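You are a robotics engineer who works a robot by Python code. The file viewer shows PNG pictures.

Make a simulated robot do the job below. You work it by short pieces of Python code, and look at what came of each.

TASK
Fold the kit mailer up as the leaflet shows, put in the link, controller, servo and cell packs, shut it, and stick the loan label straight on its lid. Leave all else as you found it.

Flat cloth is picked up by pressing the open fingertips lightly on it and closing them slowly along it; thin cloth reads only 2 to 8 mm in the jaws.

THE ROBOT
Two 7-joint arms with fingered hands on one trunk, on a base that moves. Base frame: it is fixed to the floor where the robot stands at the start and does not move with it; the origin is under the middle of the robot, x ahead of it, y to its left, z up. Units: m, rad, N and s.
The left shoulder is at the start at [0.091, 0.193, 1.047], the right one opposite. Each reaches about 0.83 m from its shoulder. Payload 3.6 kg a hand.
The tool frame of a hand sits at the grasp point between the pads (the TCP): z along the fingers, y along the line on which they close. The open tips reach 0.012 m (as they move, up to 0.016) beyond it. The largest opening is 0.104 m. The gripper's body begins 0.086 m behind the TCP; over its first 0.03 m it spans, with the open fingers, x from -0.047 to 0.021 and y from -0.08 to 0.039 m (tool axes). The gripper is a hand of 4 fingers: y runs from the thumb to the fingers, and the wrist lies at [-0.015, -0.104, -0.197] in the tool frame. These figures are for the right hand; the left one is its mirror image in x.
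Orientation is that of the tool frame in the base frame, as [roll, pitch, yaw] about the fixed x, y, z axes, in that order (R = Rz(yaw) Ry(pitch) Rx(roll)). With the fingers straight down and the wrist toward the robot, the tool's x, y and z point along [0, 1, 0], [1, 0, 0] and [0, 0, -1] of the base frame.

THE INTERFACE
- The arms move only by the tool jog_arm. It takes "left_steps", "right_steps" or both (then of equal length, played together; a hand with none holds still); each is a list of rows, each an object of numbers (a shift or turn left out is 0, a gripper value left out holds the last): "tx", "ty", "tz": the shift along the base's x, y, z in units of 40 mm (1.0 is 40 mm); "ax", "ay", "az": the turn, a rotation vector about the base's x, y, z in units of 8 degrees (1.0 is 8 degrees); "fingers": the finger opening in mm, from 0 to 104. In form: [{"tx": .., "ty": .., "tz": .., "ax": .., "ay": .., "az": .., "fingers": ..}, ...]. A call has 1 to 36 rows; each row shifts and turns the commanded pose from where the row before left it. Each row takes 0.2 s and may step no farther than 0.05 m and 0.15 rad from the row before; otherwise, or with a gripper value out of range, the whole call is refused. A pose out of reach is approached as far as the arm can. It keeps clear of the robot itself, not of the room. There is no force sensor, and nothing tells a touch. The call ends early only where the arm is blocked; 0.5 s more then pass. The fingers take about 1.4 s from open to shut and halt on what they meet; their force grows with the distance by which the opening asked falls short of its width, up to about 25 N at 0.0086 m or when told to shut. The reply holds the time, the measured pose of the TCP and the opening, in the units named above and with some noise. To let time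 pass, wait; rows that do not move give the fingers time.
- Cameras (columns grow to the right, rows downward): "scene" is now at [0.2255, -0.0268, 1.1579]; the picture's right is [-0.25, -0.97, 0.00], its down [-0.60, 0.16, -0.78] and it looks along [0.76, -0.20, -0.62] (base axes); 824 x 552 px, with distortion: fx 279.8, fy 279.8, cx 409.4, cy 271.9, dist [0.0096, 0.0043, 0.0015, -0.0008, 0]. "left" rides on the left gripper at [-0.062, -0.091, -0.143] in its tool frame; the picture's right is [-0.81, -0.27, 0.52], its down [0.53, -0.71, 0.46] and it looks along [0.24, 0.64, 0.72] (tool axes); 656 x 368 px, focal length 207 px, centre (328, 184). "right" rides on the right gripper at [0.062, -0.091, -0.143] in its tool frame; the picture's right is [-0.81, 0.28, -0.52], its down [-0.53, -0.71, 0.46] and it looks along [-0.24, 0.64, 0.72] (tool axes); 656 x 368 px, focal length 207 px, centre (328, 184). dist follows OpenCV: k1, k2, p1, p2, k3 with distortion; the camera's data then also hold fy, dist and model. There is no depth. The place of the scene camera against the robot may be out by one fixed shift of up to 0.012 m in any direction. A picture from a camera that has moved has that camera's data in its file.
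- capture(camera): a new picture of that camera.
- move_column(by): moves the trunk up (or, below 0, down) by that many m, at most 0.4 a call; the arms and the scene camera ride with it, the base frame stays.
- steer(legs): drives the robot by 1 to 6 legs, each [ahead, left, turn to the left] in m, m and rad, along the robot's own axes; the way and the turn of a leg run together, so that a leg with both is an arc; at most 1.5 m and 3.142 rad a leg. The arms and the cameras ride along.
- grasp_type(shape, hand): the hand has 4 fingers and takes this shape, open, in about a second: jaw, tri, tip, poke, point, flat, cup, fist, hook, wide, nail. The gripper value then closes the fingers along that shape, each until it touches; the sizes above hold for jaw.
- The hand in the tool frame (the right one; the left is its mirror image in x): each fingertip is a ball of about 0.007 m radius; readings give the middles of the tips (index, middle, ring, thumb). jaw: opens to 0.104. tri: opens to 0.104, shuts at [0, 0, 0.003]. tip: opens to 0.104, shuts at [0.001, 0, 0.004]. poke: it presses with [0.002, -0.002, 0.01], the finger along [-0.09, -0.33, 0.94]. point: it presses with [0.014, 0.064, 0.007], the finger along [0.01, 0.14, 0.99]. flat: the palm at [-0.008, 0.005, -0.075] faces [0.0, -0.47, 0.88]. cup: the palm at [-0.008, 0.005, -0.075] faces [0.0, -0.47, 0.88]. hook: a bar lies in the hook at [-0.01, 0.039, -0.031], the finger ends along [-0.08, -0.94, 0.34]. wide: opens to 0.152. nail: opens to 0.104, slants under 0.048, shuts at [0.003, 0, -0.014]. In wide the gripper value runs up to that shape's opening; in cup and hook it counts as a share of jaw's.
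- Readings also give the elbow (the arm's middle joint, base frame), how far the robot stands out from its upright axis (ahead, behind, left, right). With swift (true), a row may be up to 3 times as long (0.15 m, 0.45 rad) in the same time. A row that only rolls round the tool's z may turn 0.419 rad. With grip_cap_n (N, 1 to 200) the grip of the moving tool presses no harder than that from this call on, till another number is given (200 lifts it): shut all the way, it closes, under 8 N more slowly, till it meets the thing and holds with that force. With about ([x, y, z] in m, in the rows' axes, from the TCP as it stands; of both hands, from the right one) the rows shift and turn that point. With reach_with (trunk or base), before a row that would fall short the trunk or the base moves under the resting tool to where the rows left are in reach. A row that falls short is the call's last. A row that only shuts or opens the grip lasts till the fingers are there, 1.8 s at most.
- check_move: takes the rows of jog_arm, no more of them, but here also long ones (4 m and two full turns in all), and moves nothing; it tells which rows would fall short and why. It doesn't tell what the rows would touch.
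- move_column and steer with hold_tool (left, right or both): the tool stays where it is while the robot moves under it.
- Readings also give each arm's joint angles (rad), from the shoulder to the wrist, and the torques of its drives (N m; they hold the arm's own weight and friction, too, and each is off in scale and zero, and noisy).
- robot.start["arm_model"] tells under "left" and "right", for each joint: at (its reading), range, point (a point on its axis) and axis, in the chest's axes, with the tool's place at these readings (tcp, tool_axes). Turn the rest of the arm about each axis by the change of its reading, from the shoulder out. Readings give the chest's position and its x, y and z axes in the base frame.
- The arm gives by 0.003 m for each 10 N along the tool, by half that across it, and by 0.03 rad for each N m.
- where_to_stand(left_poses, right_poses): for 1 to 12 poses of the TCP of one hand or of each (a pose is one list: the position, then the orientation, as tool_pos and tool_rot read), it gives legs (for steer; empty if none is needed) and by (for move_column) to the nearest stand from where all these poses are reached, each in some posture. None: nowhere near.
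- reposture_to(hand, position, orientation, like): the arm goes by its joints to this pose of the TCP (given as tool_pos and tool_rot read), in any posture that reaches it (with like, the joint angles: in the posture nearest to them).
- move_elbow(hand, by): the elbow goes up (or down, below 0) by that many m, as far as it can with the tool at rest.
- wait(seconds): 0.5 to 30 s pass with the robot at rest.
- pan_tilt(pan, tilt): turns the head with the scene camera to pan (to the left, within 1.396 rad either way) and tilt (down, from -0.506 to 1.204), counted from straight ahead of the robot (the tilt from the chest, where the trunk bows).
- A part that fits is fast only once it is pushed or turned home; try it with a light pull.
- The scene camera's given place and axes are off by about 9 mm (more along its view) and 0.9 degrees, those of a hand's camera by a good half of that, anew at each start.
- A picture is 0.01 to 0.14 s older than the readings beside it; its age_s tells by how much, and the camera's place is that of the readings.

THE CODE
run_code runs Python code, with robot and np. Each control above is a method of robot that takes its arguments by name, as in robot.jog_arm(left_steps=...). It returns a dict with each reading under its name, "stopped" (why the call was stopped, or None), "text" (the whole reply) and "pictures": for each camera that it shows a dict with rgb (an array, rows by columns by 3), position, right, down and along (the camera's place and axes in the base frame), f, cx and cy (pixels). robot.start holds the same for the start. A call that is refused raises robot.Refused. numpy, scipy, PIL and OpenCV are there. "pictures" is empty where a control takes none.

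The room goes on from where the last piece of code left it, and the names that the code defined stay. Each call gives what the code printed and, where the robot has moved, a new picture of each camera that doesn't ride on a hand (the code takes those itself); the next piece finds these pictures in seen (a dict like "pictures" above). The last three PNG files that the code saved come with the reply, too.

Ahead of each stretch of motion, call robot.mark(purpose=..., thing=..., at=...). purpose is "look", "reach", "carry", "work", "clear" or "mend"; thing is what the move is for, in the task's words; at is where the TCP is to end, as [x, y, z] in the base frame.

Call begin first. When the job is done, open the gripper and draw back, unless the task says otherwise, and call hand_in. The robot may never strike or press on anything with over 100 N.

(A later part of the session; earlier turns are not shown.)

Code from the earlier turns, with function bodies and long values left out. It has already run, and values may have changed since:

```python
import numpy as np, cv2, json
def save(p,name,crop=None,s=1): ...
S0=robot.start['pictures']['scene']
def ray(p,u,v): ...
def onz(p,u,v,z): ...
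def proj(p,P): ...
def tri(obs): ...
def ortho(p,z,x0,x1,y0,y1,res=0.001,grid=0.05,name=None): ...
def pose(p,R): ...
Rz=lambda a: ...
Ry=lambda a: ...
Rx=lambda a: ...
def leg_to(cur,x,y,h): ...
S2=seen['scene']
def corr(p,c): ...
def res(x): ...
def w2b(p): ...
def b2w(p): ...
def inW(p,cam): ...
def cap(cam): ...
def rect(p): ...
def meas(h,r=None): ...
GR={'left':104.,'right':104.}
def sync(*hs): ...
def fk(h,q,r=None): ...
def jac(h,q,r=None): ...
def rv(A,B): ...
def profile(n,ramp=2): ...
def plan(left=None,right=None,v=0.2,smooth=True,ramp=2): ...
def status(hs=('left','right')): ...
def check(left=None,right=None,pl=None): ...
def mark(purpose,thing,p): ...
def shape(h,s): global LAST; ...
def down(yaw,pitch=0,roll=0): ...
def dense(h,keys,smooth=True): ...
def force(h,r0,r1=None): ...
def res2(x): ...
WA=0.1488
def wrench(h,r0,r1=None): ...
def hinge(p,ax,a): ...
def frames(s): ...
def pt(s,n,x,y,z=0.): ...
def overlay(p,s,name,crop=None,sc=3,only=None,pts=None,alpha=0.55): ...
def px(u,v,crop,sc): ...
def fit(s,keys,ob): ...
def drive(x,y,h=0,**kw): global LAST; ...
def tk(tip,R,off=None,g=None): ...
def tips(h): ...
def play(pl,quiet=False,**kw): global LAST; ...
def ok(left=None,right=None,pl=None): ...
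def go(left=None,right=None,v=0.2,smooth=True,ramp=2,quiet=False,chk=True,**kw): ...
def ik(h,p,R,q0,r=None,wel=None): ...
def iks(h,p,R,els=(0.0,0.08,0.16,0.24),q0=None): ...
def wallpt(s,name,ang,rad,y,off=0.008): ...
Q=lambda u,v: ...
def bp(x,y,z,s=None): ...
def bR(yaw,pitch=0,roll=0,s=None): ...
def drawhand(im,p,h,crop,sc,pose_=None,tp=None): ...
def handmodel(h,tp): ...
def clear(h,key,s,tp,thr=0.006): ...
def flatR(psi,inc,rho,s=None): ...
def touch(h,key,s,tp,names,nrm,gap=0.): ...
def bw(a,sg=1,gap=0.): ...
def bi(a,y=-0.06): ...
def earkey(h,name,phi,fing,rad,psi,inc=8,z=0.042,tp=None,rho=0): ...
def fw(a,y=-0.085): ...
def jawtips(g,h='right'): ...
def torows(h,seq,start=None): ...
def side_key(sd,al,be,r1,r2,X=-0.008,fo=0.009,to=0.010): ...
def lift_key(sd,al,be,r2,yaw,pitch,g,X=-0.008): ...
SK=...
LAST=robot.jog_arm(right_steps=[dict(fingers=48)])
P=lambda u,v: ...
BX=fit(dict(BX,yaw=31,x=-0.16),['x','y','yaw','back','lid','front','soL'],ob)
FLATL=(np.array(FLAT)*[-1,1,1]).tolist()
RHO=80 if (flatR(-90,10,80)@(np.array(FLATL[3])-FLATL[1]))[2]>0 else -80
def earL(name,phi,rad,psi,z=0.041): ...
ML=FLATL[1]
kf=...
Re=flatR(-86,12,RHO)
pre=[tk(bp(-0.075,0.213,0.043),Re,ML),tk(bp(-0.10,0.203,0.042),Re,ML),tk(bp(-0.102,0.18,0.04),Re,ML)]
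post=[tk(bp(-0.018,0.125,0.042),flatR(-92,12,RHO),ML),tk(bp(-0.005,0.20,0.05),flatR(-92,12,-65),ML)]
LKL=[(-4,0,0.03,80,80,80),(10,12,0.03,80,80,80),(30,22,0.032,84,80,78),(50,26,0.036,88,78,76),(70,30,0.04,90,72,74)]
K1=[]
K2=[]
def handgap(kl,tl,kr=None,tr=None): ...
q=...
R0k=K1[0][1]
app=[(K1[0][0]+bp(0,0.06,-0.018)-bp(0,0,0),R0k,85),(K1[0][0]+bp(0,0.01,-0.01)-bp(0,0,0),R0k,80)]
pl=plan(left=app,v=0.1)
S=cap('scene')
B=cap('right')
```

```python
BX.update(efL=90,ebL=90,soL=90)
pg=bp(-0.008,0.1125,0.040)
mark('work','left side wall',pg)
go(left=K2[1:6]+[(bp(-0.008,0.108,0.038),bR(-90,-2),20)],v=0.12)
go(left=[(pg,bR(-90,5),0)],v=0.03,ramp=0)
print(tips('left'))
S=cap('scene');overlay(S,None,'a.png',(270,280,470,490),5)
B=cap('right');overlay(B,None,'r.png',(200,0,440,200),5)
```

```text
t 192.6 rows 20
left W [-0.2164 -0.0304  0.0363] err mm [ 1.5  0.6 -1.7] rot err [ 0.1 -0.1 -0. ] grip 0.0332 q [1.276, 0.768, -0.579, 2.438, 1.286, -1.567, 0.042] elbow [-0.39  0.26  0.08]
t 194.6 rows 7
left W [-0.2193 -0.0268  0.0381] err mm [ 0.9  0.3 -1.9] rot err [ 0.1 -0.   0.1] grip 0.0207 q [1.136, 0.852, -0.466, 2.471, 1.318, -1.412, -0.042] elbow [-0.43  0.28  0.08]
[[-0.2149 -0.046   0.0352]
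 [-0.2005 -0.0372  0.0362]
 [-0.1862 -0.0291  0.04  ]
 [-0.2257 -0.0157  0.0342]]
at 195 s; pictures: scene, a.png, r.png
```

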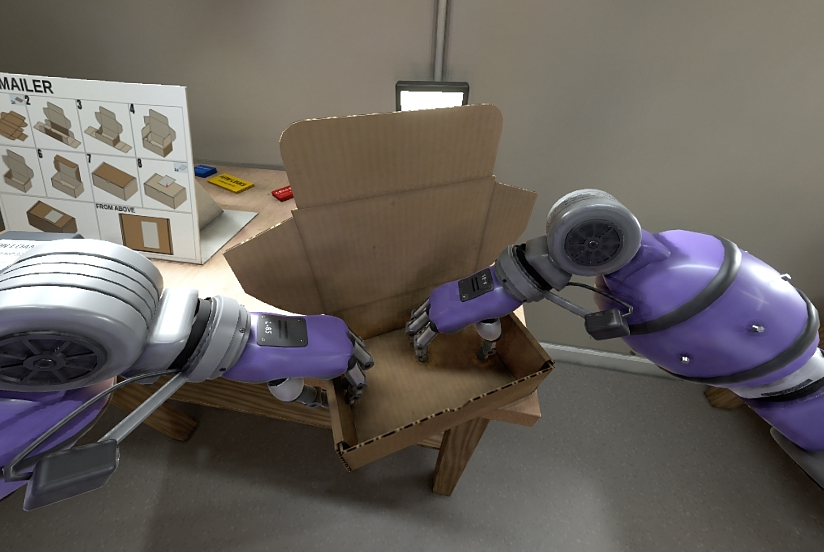

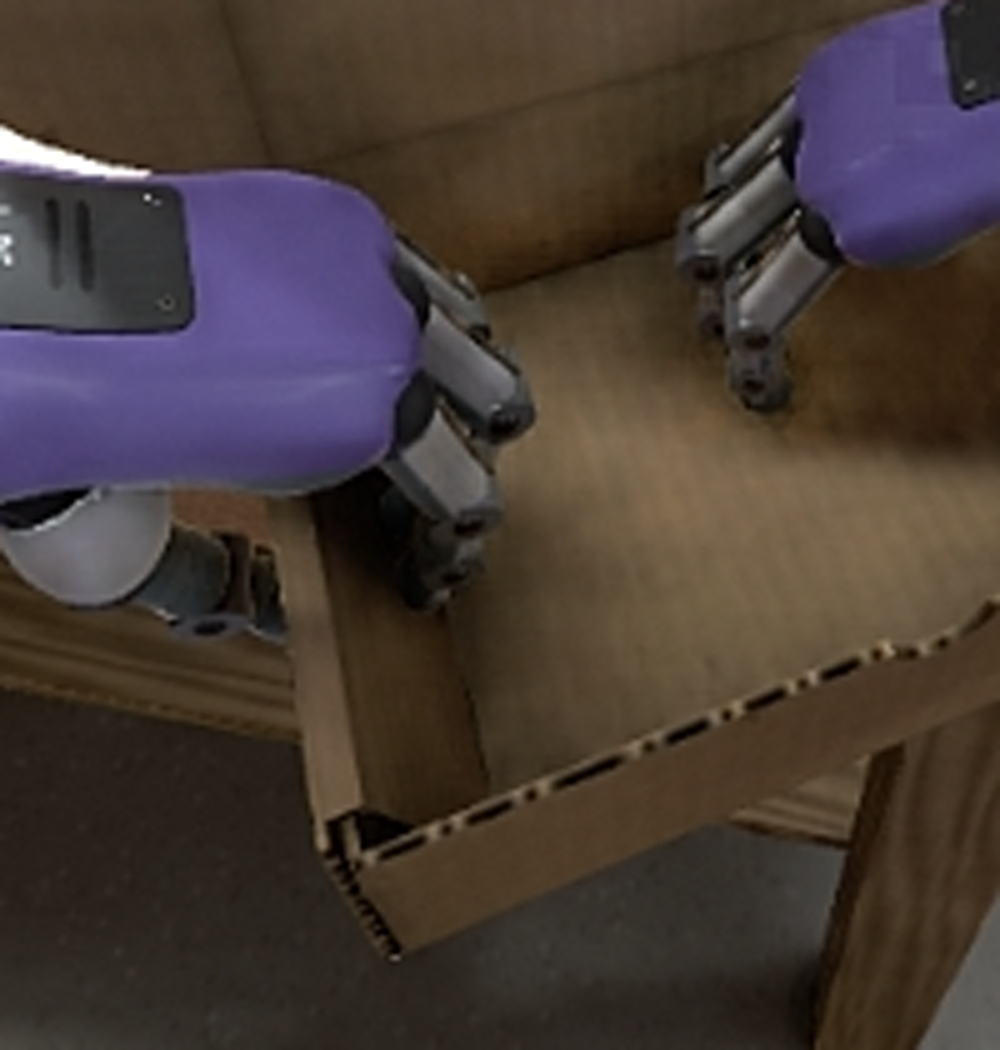

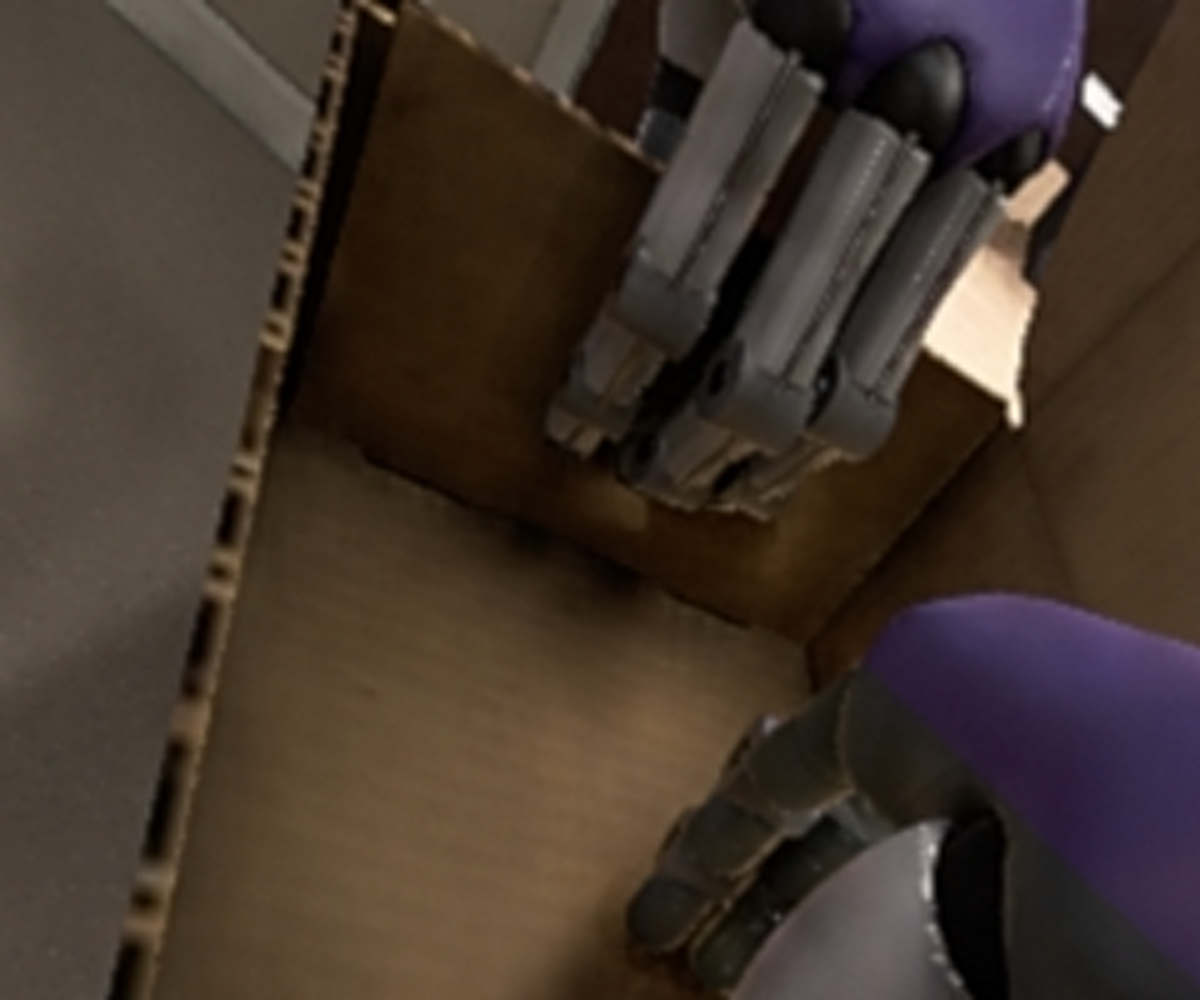

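```python
go(left=[(pg+[0,0,0.003],bR(-90,12),0)],v=0.03,ramp=0)
print(tips('left'))
S=cap('scene');overlay(S,None,'a.png',(270,280,470,490),5)
B=cap('right');overlay(B,None,'r.png',(200,0,440,200),5)
```

```text
t 197.2 rows 7
left W [-0.2201 -0.0259  0.0396] err mm [ 0.1  1.2 -3.4] rot err [0.3 0.1 0.1] grip 0.0109 q [0.984, 0.909, -0.358, 2.487, 1.349, -1.258, -0.134] elbow [-0.46  0.29  0.07]
[[-0.2194 -0.0383  0.0391]
 [-0.2051 -0.031   0.0386]
 [-0.1895 -0.0223  0.0434]
 [-0.2249 -0.0198  0.0365]]
at 197 s; pictures: scene, a.png, r.png
```

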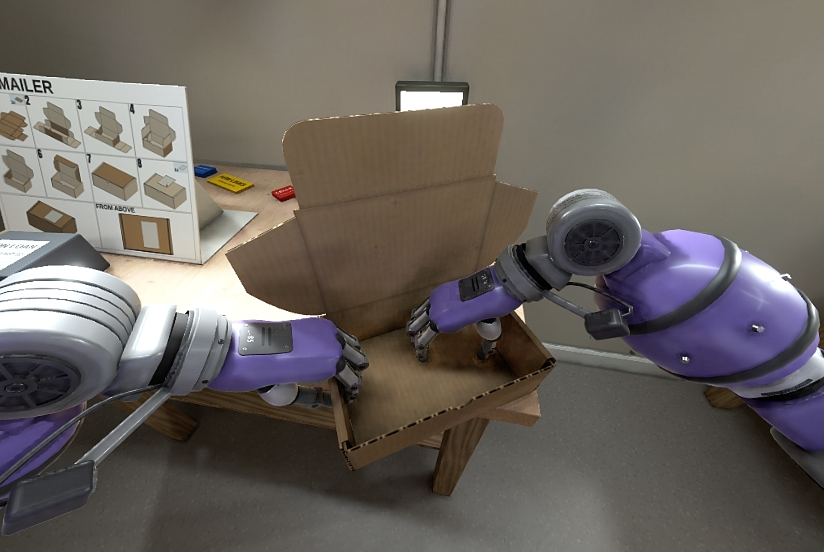

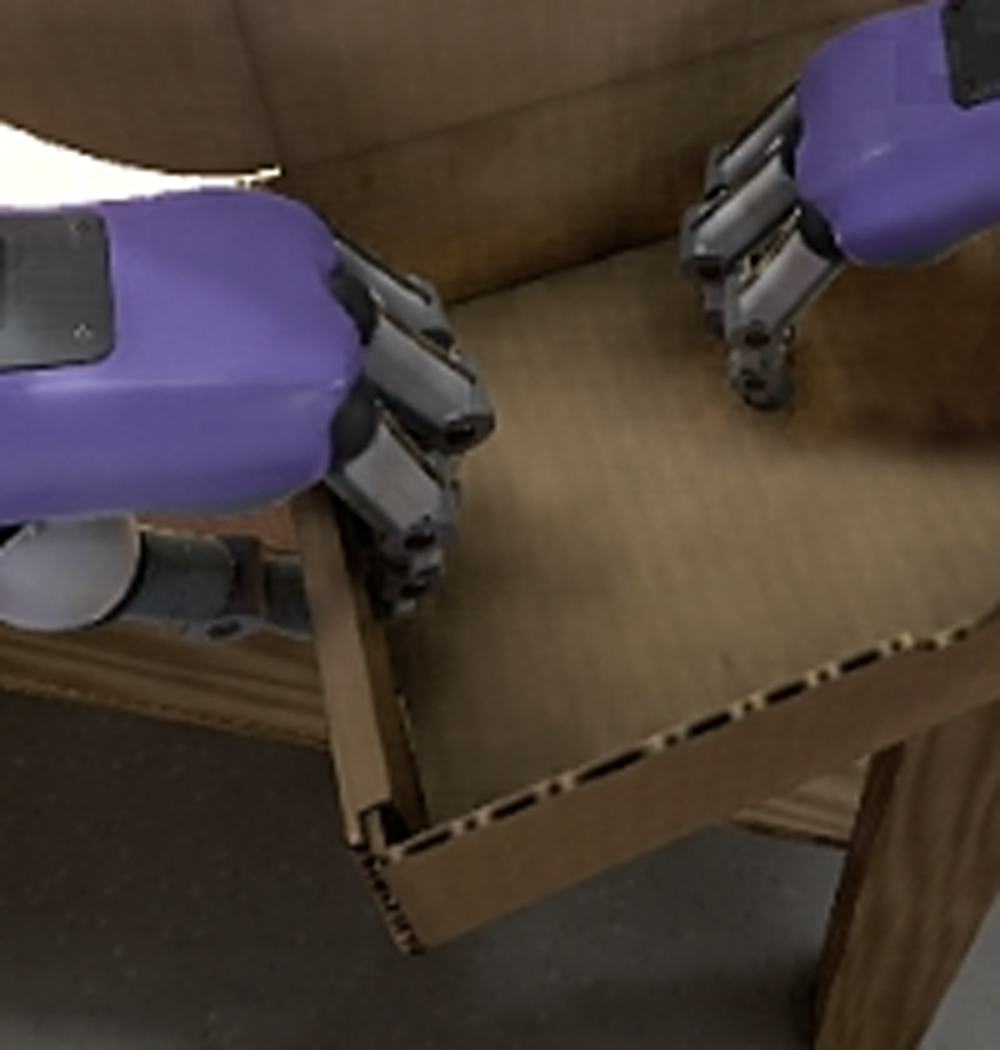

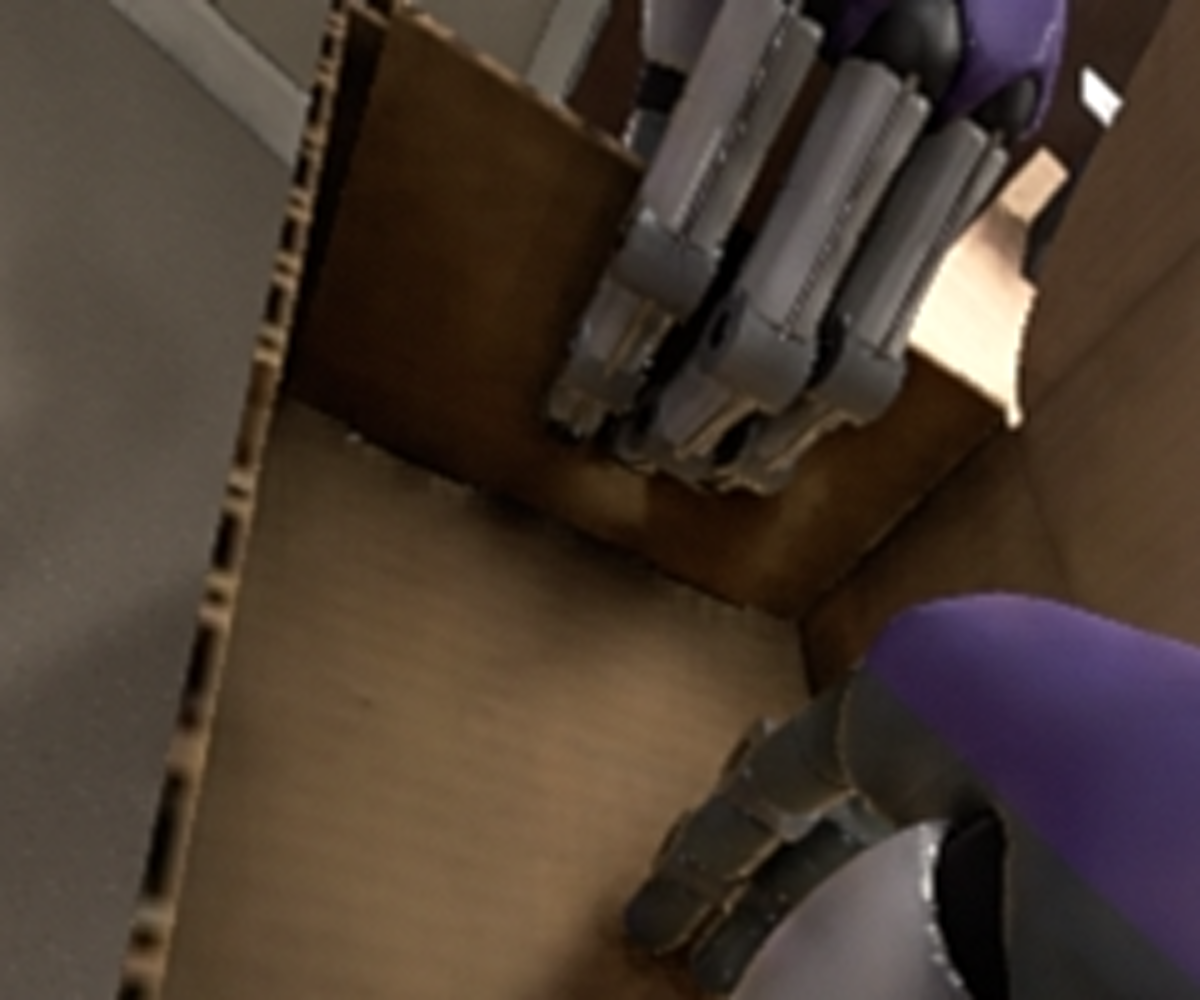

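```python
go(left=[(pg+[0,0,-0.003],bR(-90,5),0)],v=0.04,ramp=0)
LAST=robot.jog_arm(left_steps=[dict(fingers=40)]);GR['left']=40.
print(tips('left'))
S=cap('scene');overlay(S,None,'a.png',(270,280,470,490),5)
B=cap('right');overlay(B,None,'r.png',(200,0,440,200),5)
save(S,'b.png',(180,150,320,270),8)
```

```text
t 198.9 rows 6
left W [-0.2197 -0.0257  0.0362] err mm [ 0.4  1.4 -0.8] rot err [-0.  -0.3  0. ] grip 0.0108 q [1.129, 0.857, -0.464, 2.475, 1.316, -1.403, -0.047] elbow [-0.43  0.28  0.08]
[[-0.2107 -0.0532  0.0344]
 [-0.1975 -0.045   0.0334]
 [-0.1818 -0.0361  0.0378]
 [-0.2335 -0.0028  0.0307]]
at 201 s; pictures: scene, a.png, r.png, b.png
```

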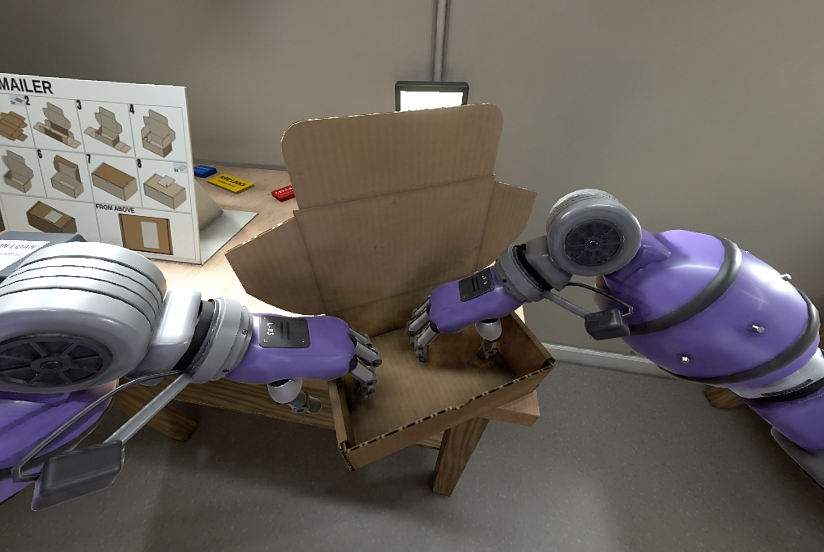

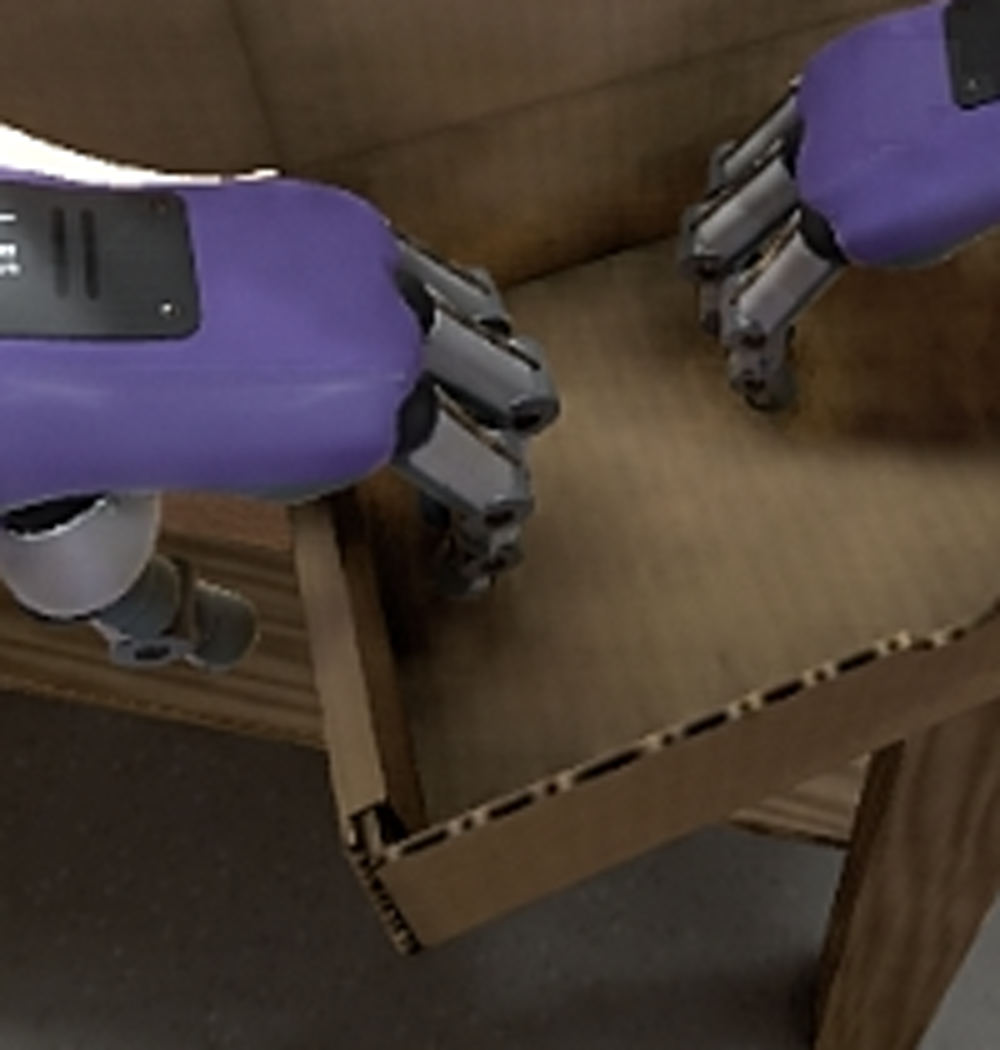

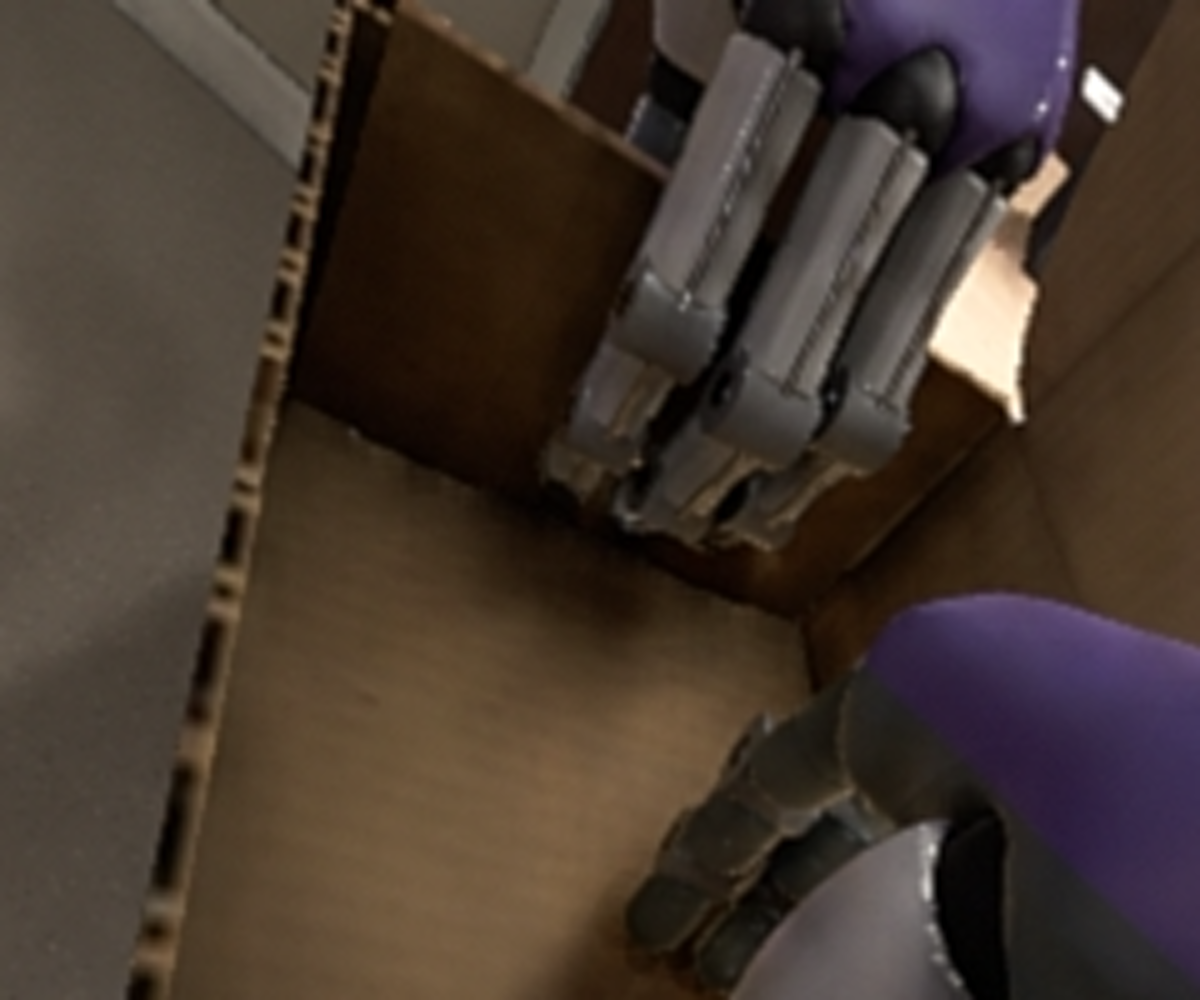

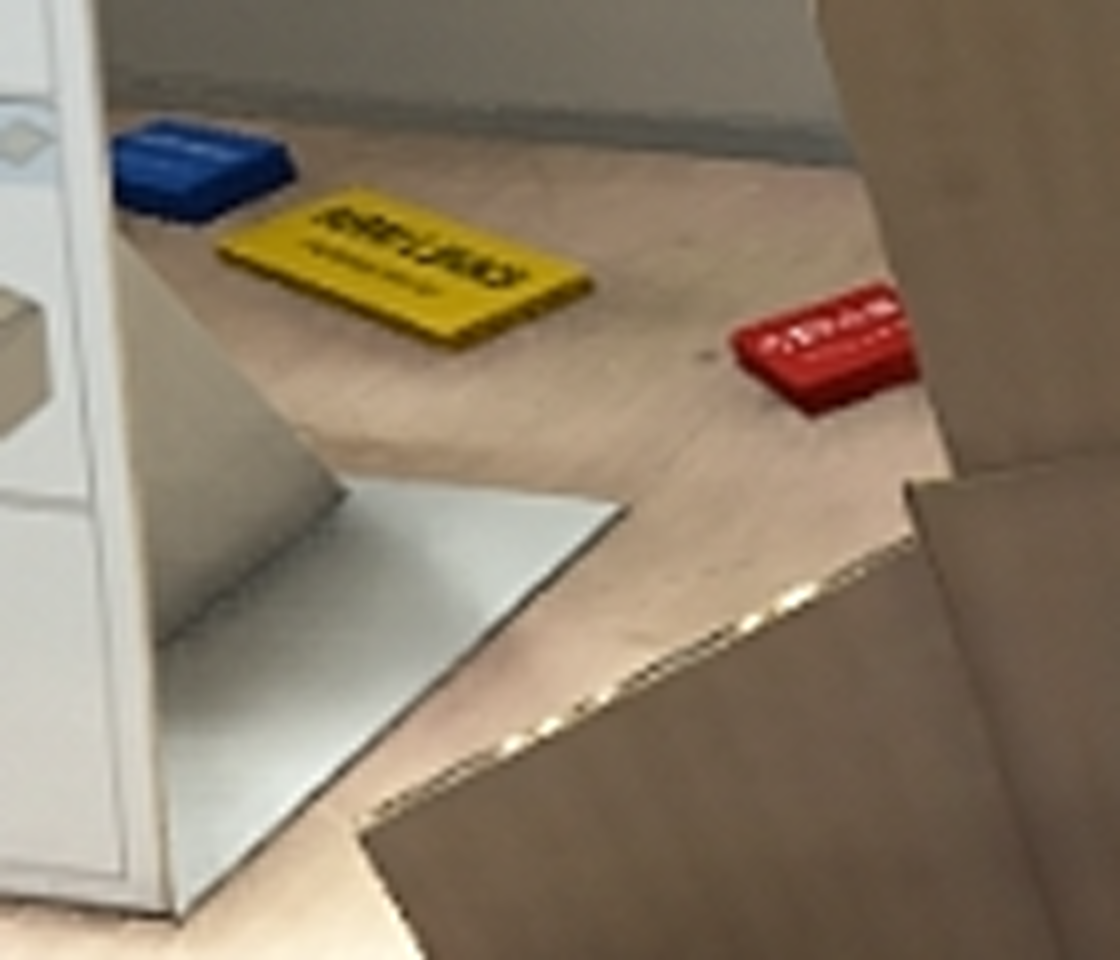

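```python
BX.update(siL=180)
Ls=inW(S0,'scene')
print('corner of room',[onz(Ls,105,418,z-0.8).round(2) for z in(0.06,0.1)],'floor',onz(Ls,118,428,-0.8).round(2),onz(Ls,73,530,-0.8).round(2))
print('table left corner',onz(Ls,140,410,0).round(3),onz(Ls,191,254,0).round(3))
ortho(S,0.012,0.05,0.45,0.2,0.75,res=0.0005,name='a.png')
ortho(Ls,-0.8,-0.9,0.7,0.2,1.8,res=0.002,grid=0.2,name='b.png')
A=cap('left');B=cap('right');save(np.vstack([A['rgb'],B['rgb']]),'c.png',s=1.8)
```

```text
corner of room [array([ 0.42,  1.41, -0.74]), array([ 0.39,  1.38, -0.7 ])] floor [ 0.4   1.39 -0.8 ] [ 0.1   1.41 -0.8 ]
table left corner [-0.194  0.81  -0.   ] [0.179 0.805 0.   ]
at 201 s; pictures: a.png, b.png, c.png
```

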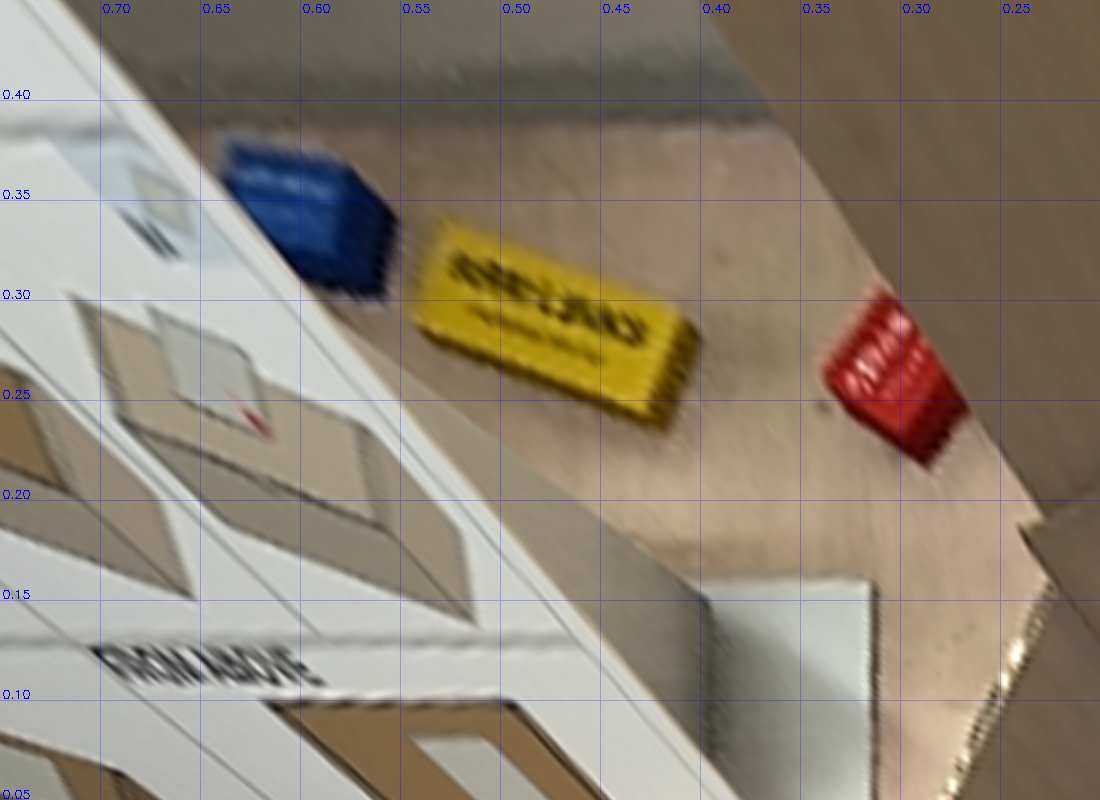

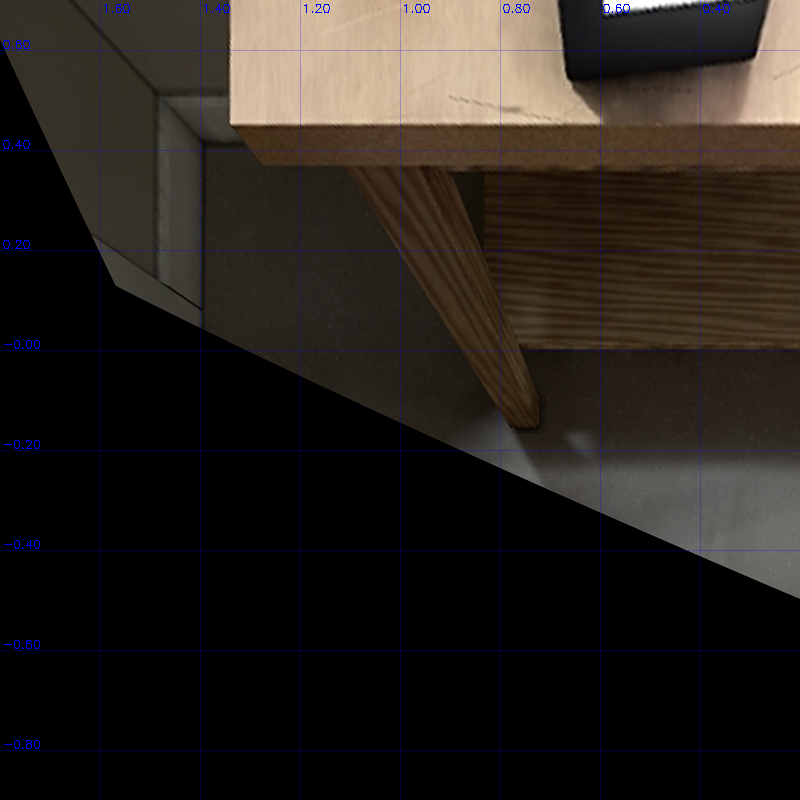

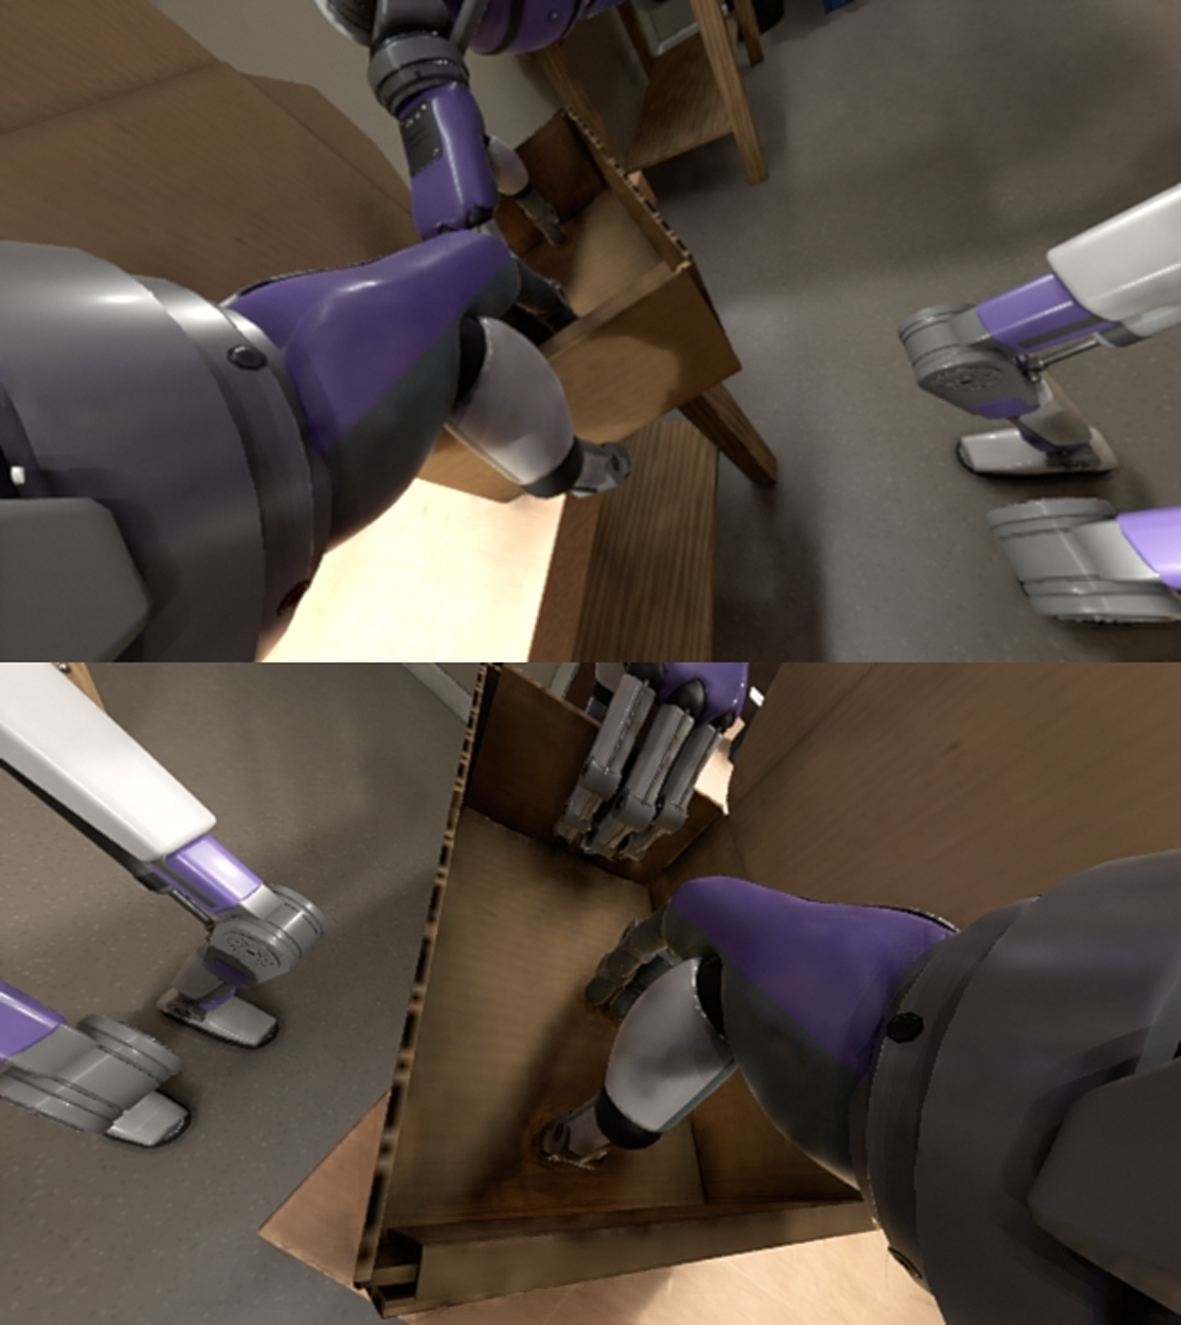

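```python
def rob(r=None):
    r=r or LAST;x,y,h=r['robot x, y, heading'];return b2w([x,y,0]),np.degrees(h-WA)
o,hd=rob();Rr_=Rz(hd)
def sym(ua,ub):
    o1,d1=ray(A,*ua);o2,d2=ray(B,*ub);f=lambda v:(v@Rr_);M=np.array([1,-1,1])
    rs=[(f(o1-o),f(d1)),(f(o2-o)*M,f(d2)*M)];Aa=sum(np.eye(3)-np.outer(d,d) for _,d in rs);b=sum((np.eye(3)-np.outer(d,d))@p for p,d in rs);return np.linalg.solve(Aa,b).round(3)
print('knee centre',sym((968/1.8,380/1.8),(252/1.8,283/1.8)),'toe',sym((958/1.8,458/1.8),(278/1.8,368/1.8)))
for yy in(-0.06,-0.09,-0.12):
    o1,d1=ray(A,968/1.8,380/1.8);o1=(o1-o)@Rr_;d1=d1@Rr_;print(yy,(o1+d1*(yy-o1[1])/d1[1]).round(3))
print('toe on floor',((onz(A,958/1.8,458/1.8,-0.785)-o)@Rr_).round(3))
S2w=inW(S2,'scene')
for z in(-0.65,-0.6,-0.55,-0.5): print(z,'shelf edge',onz(S2w,300,435,z).round(3),onz(A,716/1.8,550/1.8,z).round(3),onz(Ls,400,412,z).round(3))
print('legs',onz(A,772/1.8,484/1.8,-0.8).round(3),onz(Ls,308,513,-0.8).round(3))
print('lamp',tri([(S2w,474,136),(Ls,507,131)]),tri([(S2w,478,79),(Ls,511,95)]),tri([(S2w,407,79),(Ls,468,97)]))
```

```text
knee centre [ 0.123 -0.077  0.414] toe [ 0.082 -0.116 -0.029]
-0.06 [ 0.133 -0.06   0.449]
-0.09 [ 0.113 -0.09   0.377]
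-0.12 [ 0.094 -0.12   0.305]
toe on floor [ 0.089 -0.094  0.015]
-0.65 shelf edge [-0.07   0.352 -0.65 ] [-0.067 -0.011 -0.65 ] [-0.05   0.403 -0.65 ]
-0.6 shelf edge [-0.085  0.334 -0.6  ] [-0.083 -0.008 -0.6  ] [-0.071  0.411 -0.6  ]
-0.55 shelf edge [-0.1    0.317 -0.55 ] [-0.099 -0.006 -0.55 ] [-0.093  0.419 -0.55 ]
-0.5 shelf edge [-0.115  0.3   -0.5  ] [-0.115 -0.003 -0.5  ] [-0.115  0.427 -0.5  ]
legs [-0.141 -0.174 -0.8  ] [-0.158  0.765 -0.8  ]
lamp (array([ 0.3158, -0.142 ,  0.149 ]), [0.0024, 0.0024]) (array([ 0.3232, -0.1337,  0.2533]), [0.0009, 0.0009]) (array([0.3391, 0.0128, 0.2511]), [0.0005, 0.0005])
at 201 s; pictures: none, as the robot has not moved
```

```python
import inspect
status()
P=cap('scene'); overlay(P,BX,'ov.png',None,1.6) if True else None
print(BX)
```

```text
left W [-0.2196 -0.0269  0.0358] err mm [ 0.5  0.1 -1.2] rot err [-0.1 -0.2  0. ] grip 0.04 q [1.127, 0.855, -0.469, 2.471, 1.311, -1.401, -0.049] elbow [-0.43  0.28  0.07]
right W [-0.1273 -0.1568  0.0136] err mm [-1.7  1.   8.6] rot err [ 1.8 -0.5 -0.1] grip 0.0666 q [1.461, 0.705, -0.791, 2.054, 1.459, -1.435, -0.454] elbow [-0.22 -0.5   0.1 ]
{'x': -0.1567092279766491, 'y': -0.1203129784377334, 'yaw': 30.172977718484894, 'front': 86.37317004313567, 'efL': 90, 'efR': 90, 'back': 90.81080993919488, 'lid': -1, 'ebR': 90, 'soR': 90, 'siR': 180, 'soL': 90, 'ebL': 90, 'siL': 180}
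at 201 s; pictures: ov.png
```

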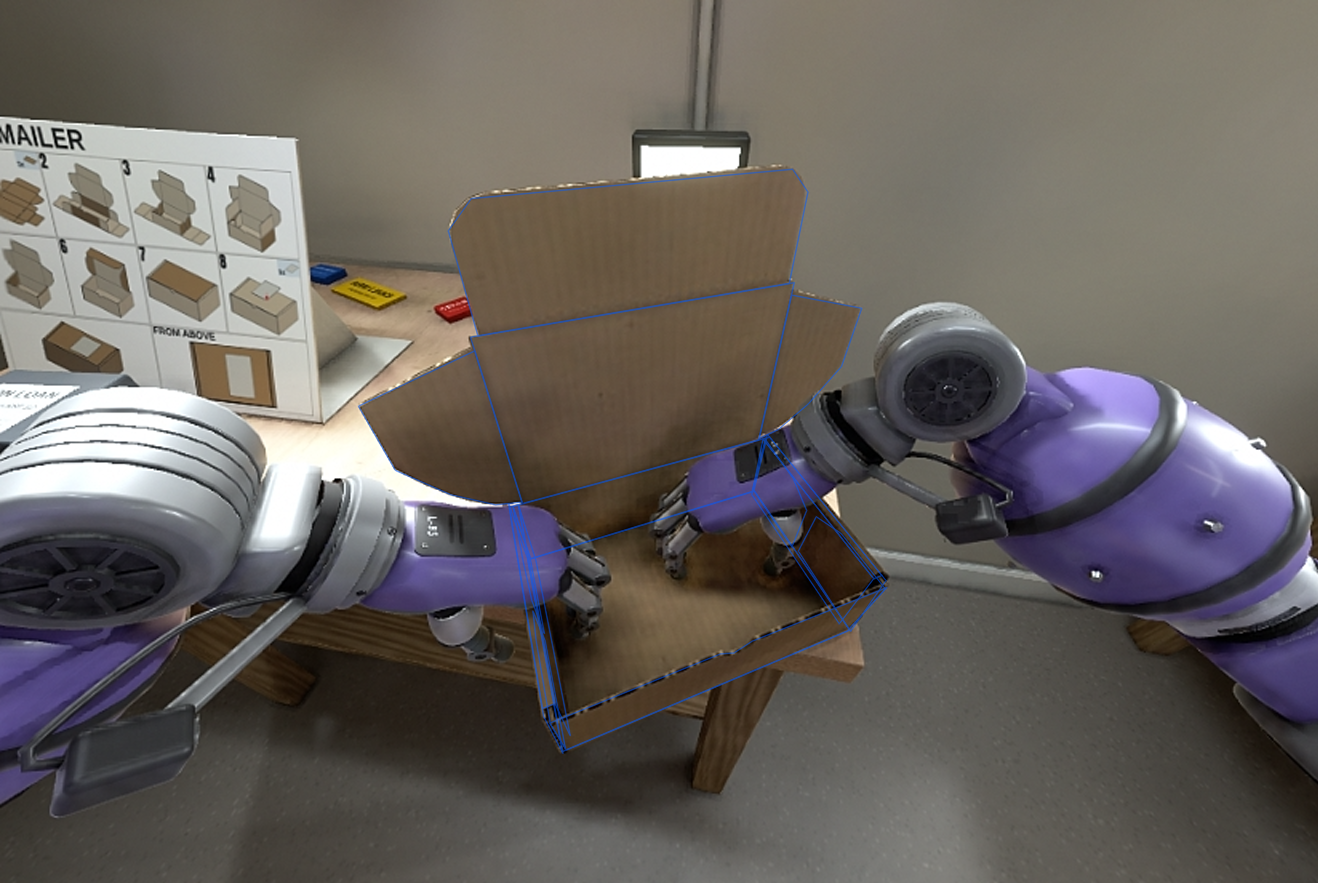

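```python
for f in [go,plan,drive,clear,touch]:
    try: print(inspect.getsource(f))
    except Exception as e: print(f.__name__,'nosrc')
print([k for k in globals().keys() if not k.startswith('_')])
save(Ls,'a.png',None,1.7)
save(P,'b.png',(0,60,320,290),4)
```

```text
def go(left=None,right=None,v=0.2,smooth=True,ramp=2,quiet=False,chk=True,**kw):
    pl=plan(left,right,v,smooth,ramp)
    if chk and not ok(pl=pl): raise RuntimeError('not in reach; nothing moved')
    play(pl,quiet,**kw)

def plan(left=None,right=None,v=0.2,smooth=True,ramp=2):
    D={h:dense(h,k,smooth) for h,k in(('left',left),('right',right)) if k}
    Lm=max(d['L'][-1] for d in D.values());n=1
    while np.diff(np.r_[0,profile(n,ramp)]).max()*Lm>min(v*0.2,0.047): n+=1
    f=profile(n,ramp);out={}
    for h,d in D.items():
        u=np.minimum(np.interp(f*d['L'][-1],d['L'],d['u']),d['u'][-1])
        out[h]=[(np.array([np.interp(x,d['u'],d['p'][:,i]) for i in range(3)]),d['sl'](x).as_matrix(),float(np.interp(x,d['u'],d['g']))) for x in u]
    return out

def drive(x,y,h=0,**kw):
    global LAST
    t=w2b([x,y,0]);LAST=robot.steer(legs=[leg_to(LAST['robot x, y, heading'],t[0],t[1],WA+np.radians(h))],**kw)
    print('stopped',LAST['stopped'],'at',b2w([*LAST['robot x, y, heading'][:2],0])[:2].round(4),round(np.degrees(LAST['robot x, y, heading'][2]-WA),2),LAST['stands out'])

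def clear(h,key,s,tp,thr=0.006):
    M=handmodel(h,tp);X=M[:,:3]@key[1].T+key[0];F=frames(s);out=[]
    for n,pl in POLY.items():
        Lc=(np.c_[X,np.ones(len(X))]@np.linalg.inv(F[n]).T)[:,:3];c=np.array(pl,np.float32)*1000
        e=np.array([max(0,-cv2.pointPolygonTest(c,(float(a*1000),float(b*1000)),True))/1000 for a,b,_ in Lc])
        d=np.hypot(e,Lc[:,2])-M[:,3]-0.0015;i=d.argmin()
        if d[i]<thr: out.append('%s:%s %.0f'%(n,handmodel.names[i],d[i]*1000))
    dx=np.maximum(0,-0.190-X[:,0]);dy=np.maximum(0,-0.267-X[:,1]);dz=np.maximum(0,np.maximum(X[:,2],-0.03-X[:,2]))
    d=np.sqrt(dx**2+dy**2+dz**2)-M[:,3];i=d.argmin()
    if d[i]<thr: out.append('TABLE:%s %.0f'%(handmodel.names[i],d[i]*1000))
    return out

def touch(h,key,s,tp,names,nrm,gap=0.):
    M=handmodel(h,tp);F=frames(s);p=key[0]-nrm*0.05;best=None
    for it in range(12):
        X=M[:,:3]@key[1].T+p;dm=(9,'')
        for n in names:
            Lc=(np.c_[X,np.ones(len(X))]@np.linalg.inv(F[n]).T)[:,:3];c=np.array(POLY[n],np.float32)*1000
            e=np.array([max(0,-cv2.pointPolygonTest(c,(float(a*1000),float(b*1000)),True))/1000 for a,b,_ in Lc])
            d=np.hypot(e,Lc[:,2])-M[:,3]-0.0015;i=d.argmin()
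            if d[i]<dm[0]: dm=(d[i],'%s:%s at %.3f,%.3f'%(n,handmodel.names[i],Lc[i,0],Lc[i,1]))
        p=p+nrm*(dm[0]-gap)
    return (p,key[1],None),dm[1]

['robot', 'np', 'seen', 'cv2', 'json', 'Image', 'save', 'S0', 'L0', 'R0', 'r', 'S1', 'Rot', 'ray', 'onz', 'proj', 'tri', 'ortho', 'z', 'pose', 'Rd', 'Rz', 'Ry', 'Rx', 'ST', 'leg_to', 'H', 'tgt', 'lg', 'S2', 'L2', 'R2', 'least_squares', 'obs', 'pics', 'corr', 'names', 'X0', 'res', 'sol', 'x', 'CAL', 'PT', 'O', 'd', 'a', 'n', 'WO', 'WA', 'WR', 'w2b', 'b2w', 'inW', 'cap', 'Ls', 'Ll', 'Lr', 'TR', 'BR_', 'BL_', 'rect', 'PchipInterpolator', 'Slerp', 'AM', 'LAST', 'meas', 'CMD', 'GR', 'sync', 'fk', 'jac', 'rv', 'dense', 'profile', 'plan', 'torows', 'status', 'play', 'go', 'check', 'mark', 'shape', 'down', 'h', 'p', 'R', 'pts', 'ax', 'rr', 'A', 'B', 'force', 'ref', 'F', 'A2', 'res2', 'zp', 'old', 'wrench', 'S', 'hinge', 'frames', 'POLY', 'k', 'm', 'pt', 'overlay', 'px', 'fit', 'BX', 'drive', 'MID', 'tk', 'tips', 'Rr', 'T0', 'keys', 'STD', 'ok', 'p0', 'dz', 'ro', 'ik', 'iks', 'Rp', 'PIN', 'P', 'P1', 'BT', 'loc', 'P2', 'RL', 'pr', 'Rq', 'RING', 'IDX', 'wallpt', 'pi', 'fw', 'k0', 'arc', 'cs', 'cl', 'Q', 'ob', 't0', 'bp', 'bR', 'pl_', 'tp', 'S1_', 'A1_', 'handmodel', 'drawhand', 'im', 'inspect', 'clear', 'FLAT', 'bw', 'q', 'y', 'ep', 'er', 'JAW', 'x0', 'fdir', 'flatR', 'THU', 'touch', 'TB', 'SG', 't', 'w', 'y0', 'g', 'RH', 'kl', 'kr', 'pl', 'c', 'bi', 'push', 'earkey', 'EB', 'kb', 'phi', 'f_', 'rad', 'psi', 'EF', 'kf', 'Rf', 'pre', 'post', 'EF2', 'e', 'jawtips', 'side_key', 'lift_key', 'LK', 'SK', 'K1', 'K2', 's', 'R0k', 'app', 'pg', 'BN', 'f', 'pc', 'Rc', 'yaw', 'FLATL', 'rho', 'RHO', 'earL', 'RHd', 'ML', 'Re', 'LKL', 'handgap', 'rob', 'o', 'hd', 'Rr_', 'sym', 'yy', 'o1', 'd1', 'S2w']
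at 201 s; pictures: a.png, b.png
```

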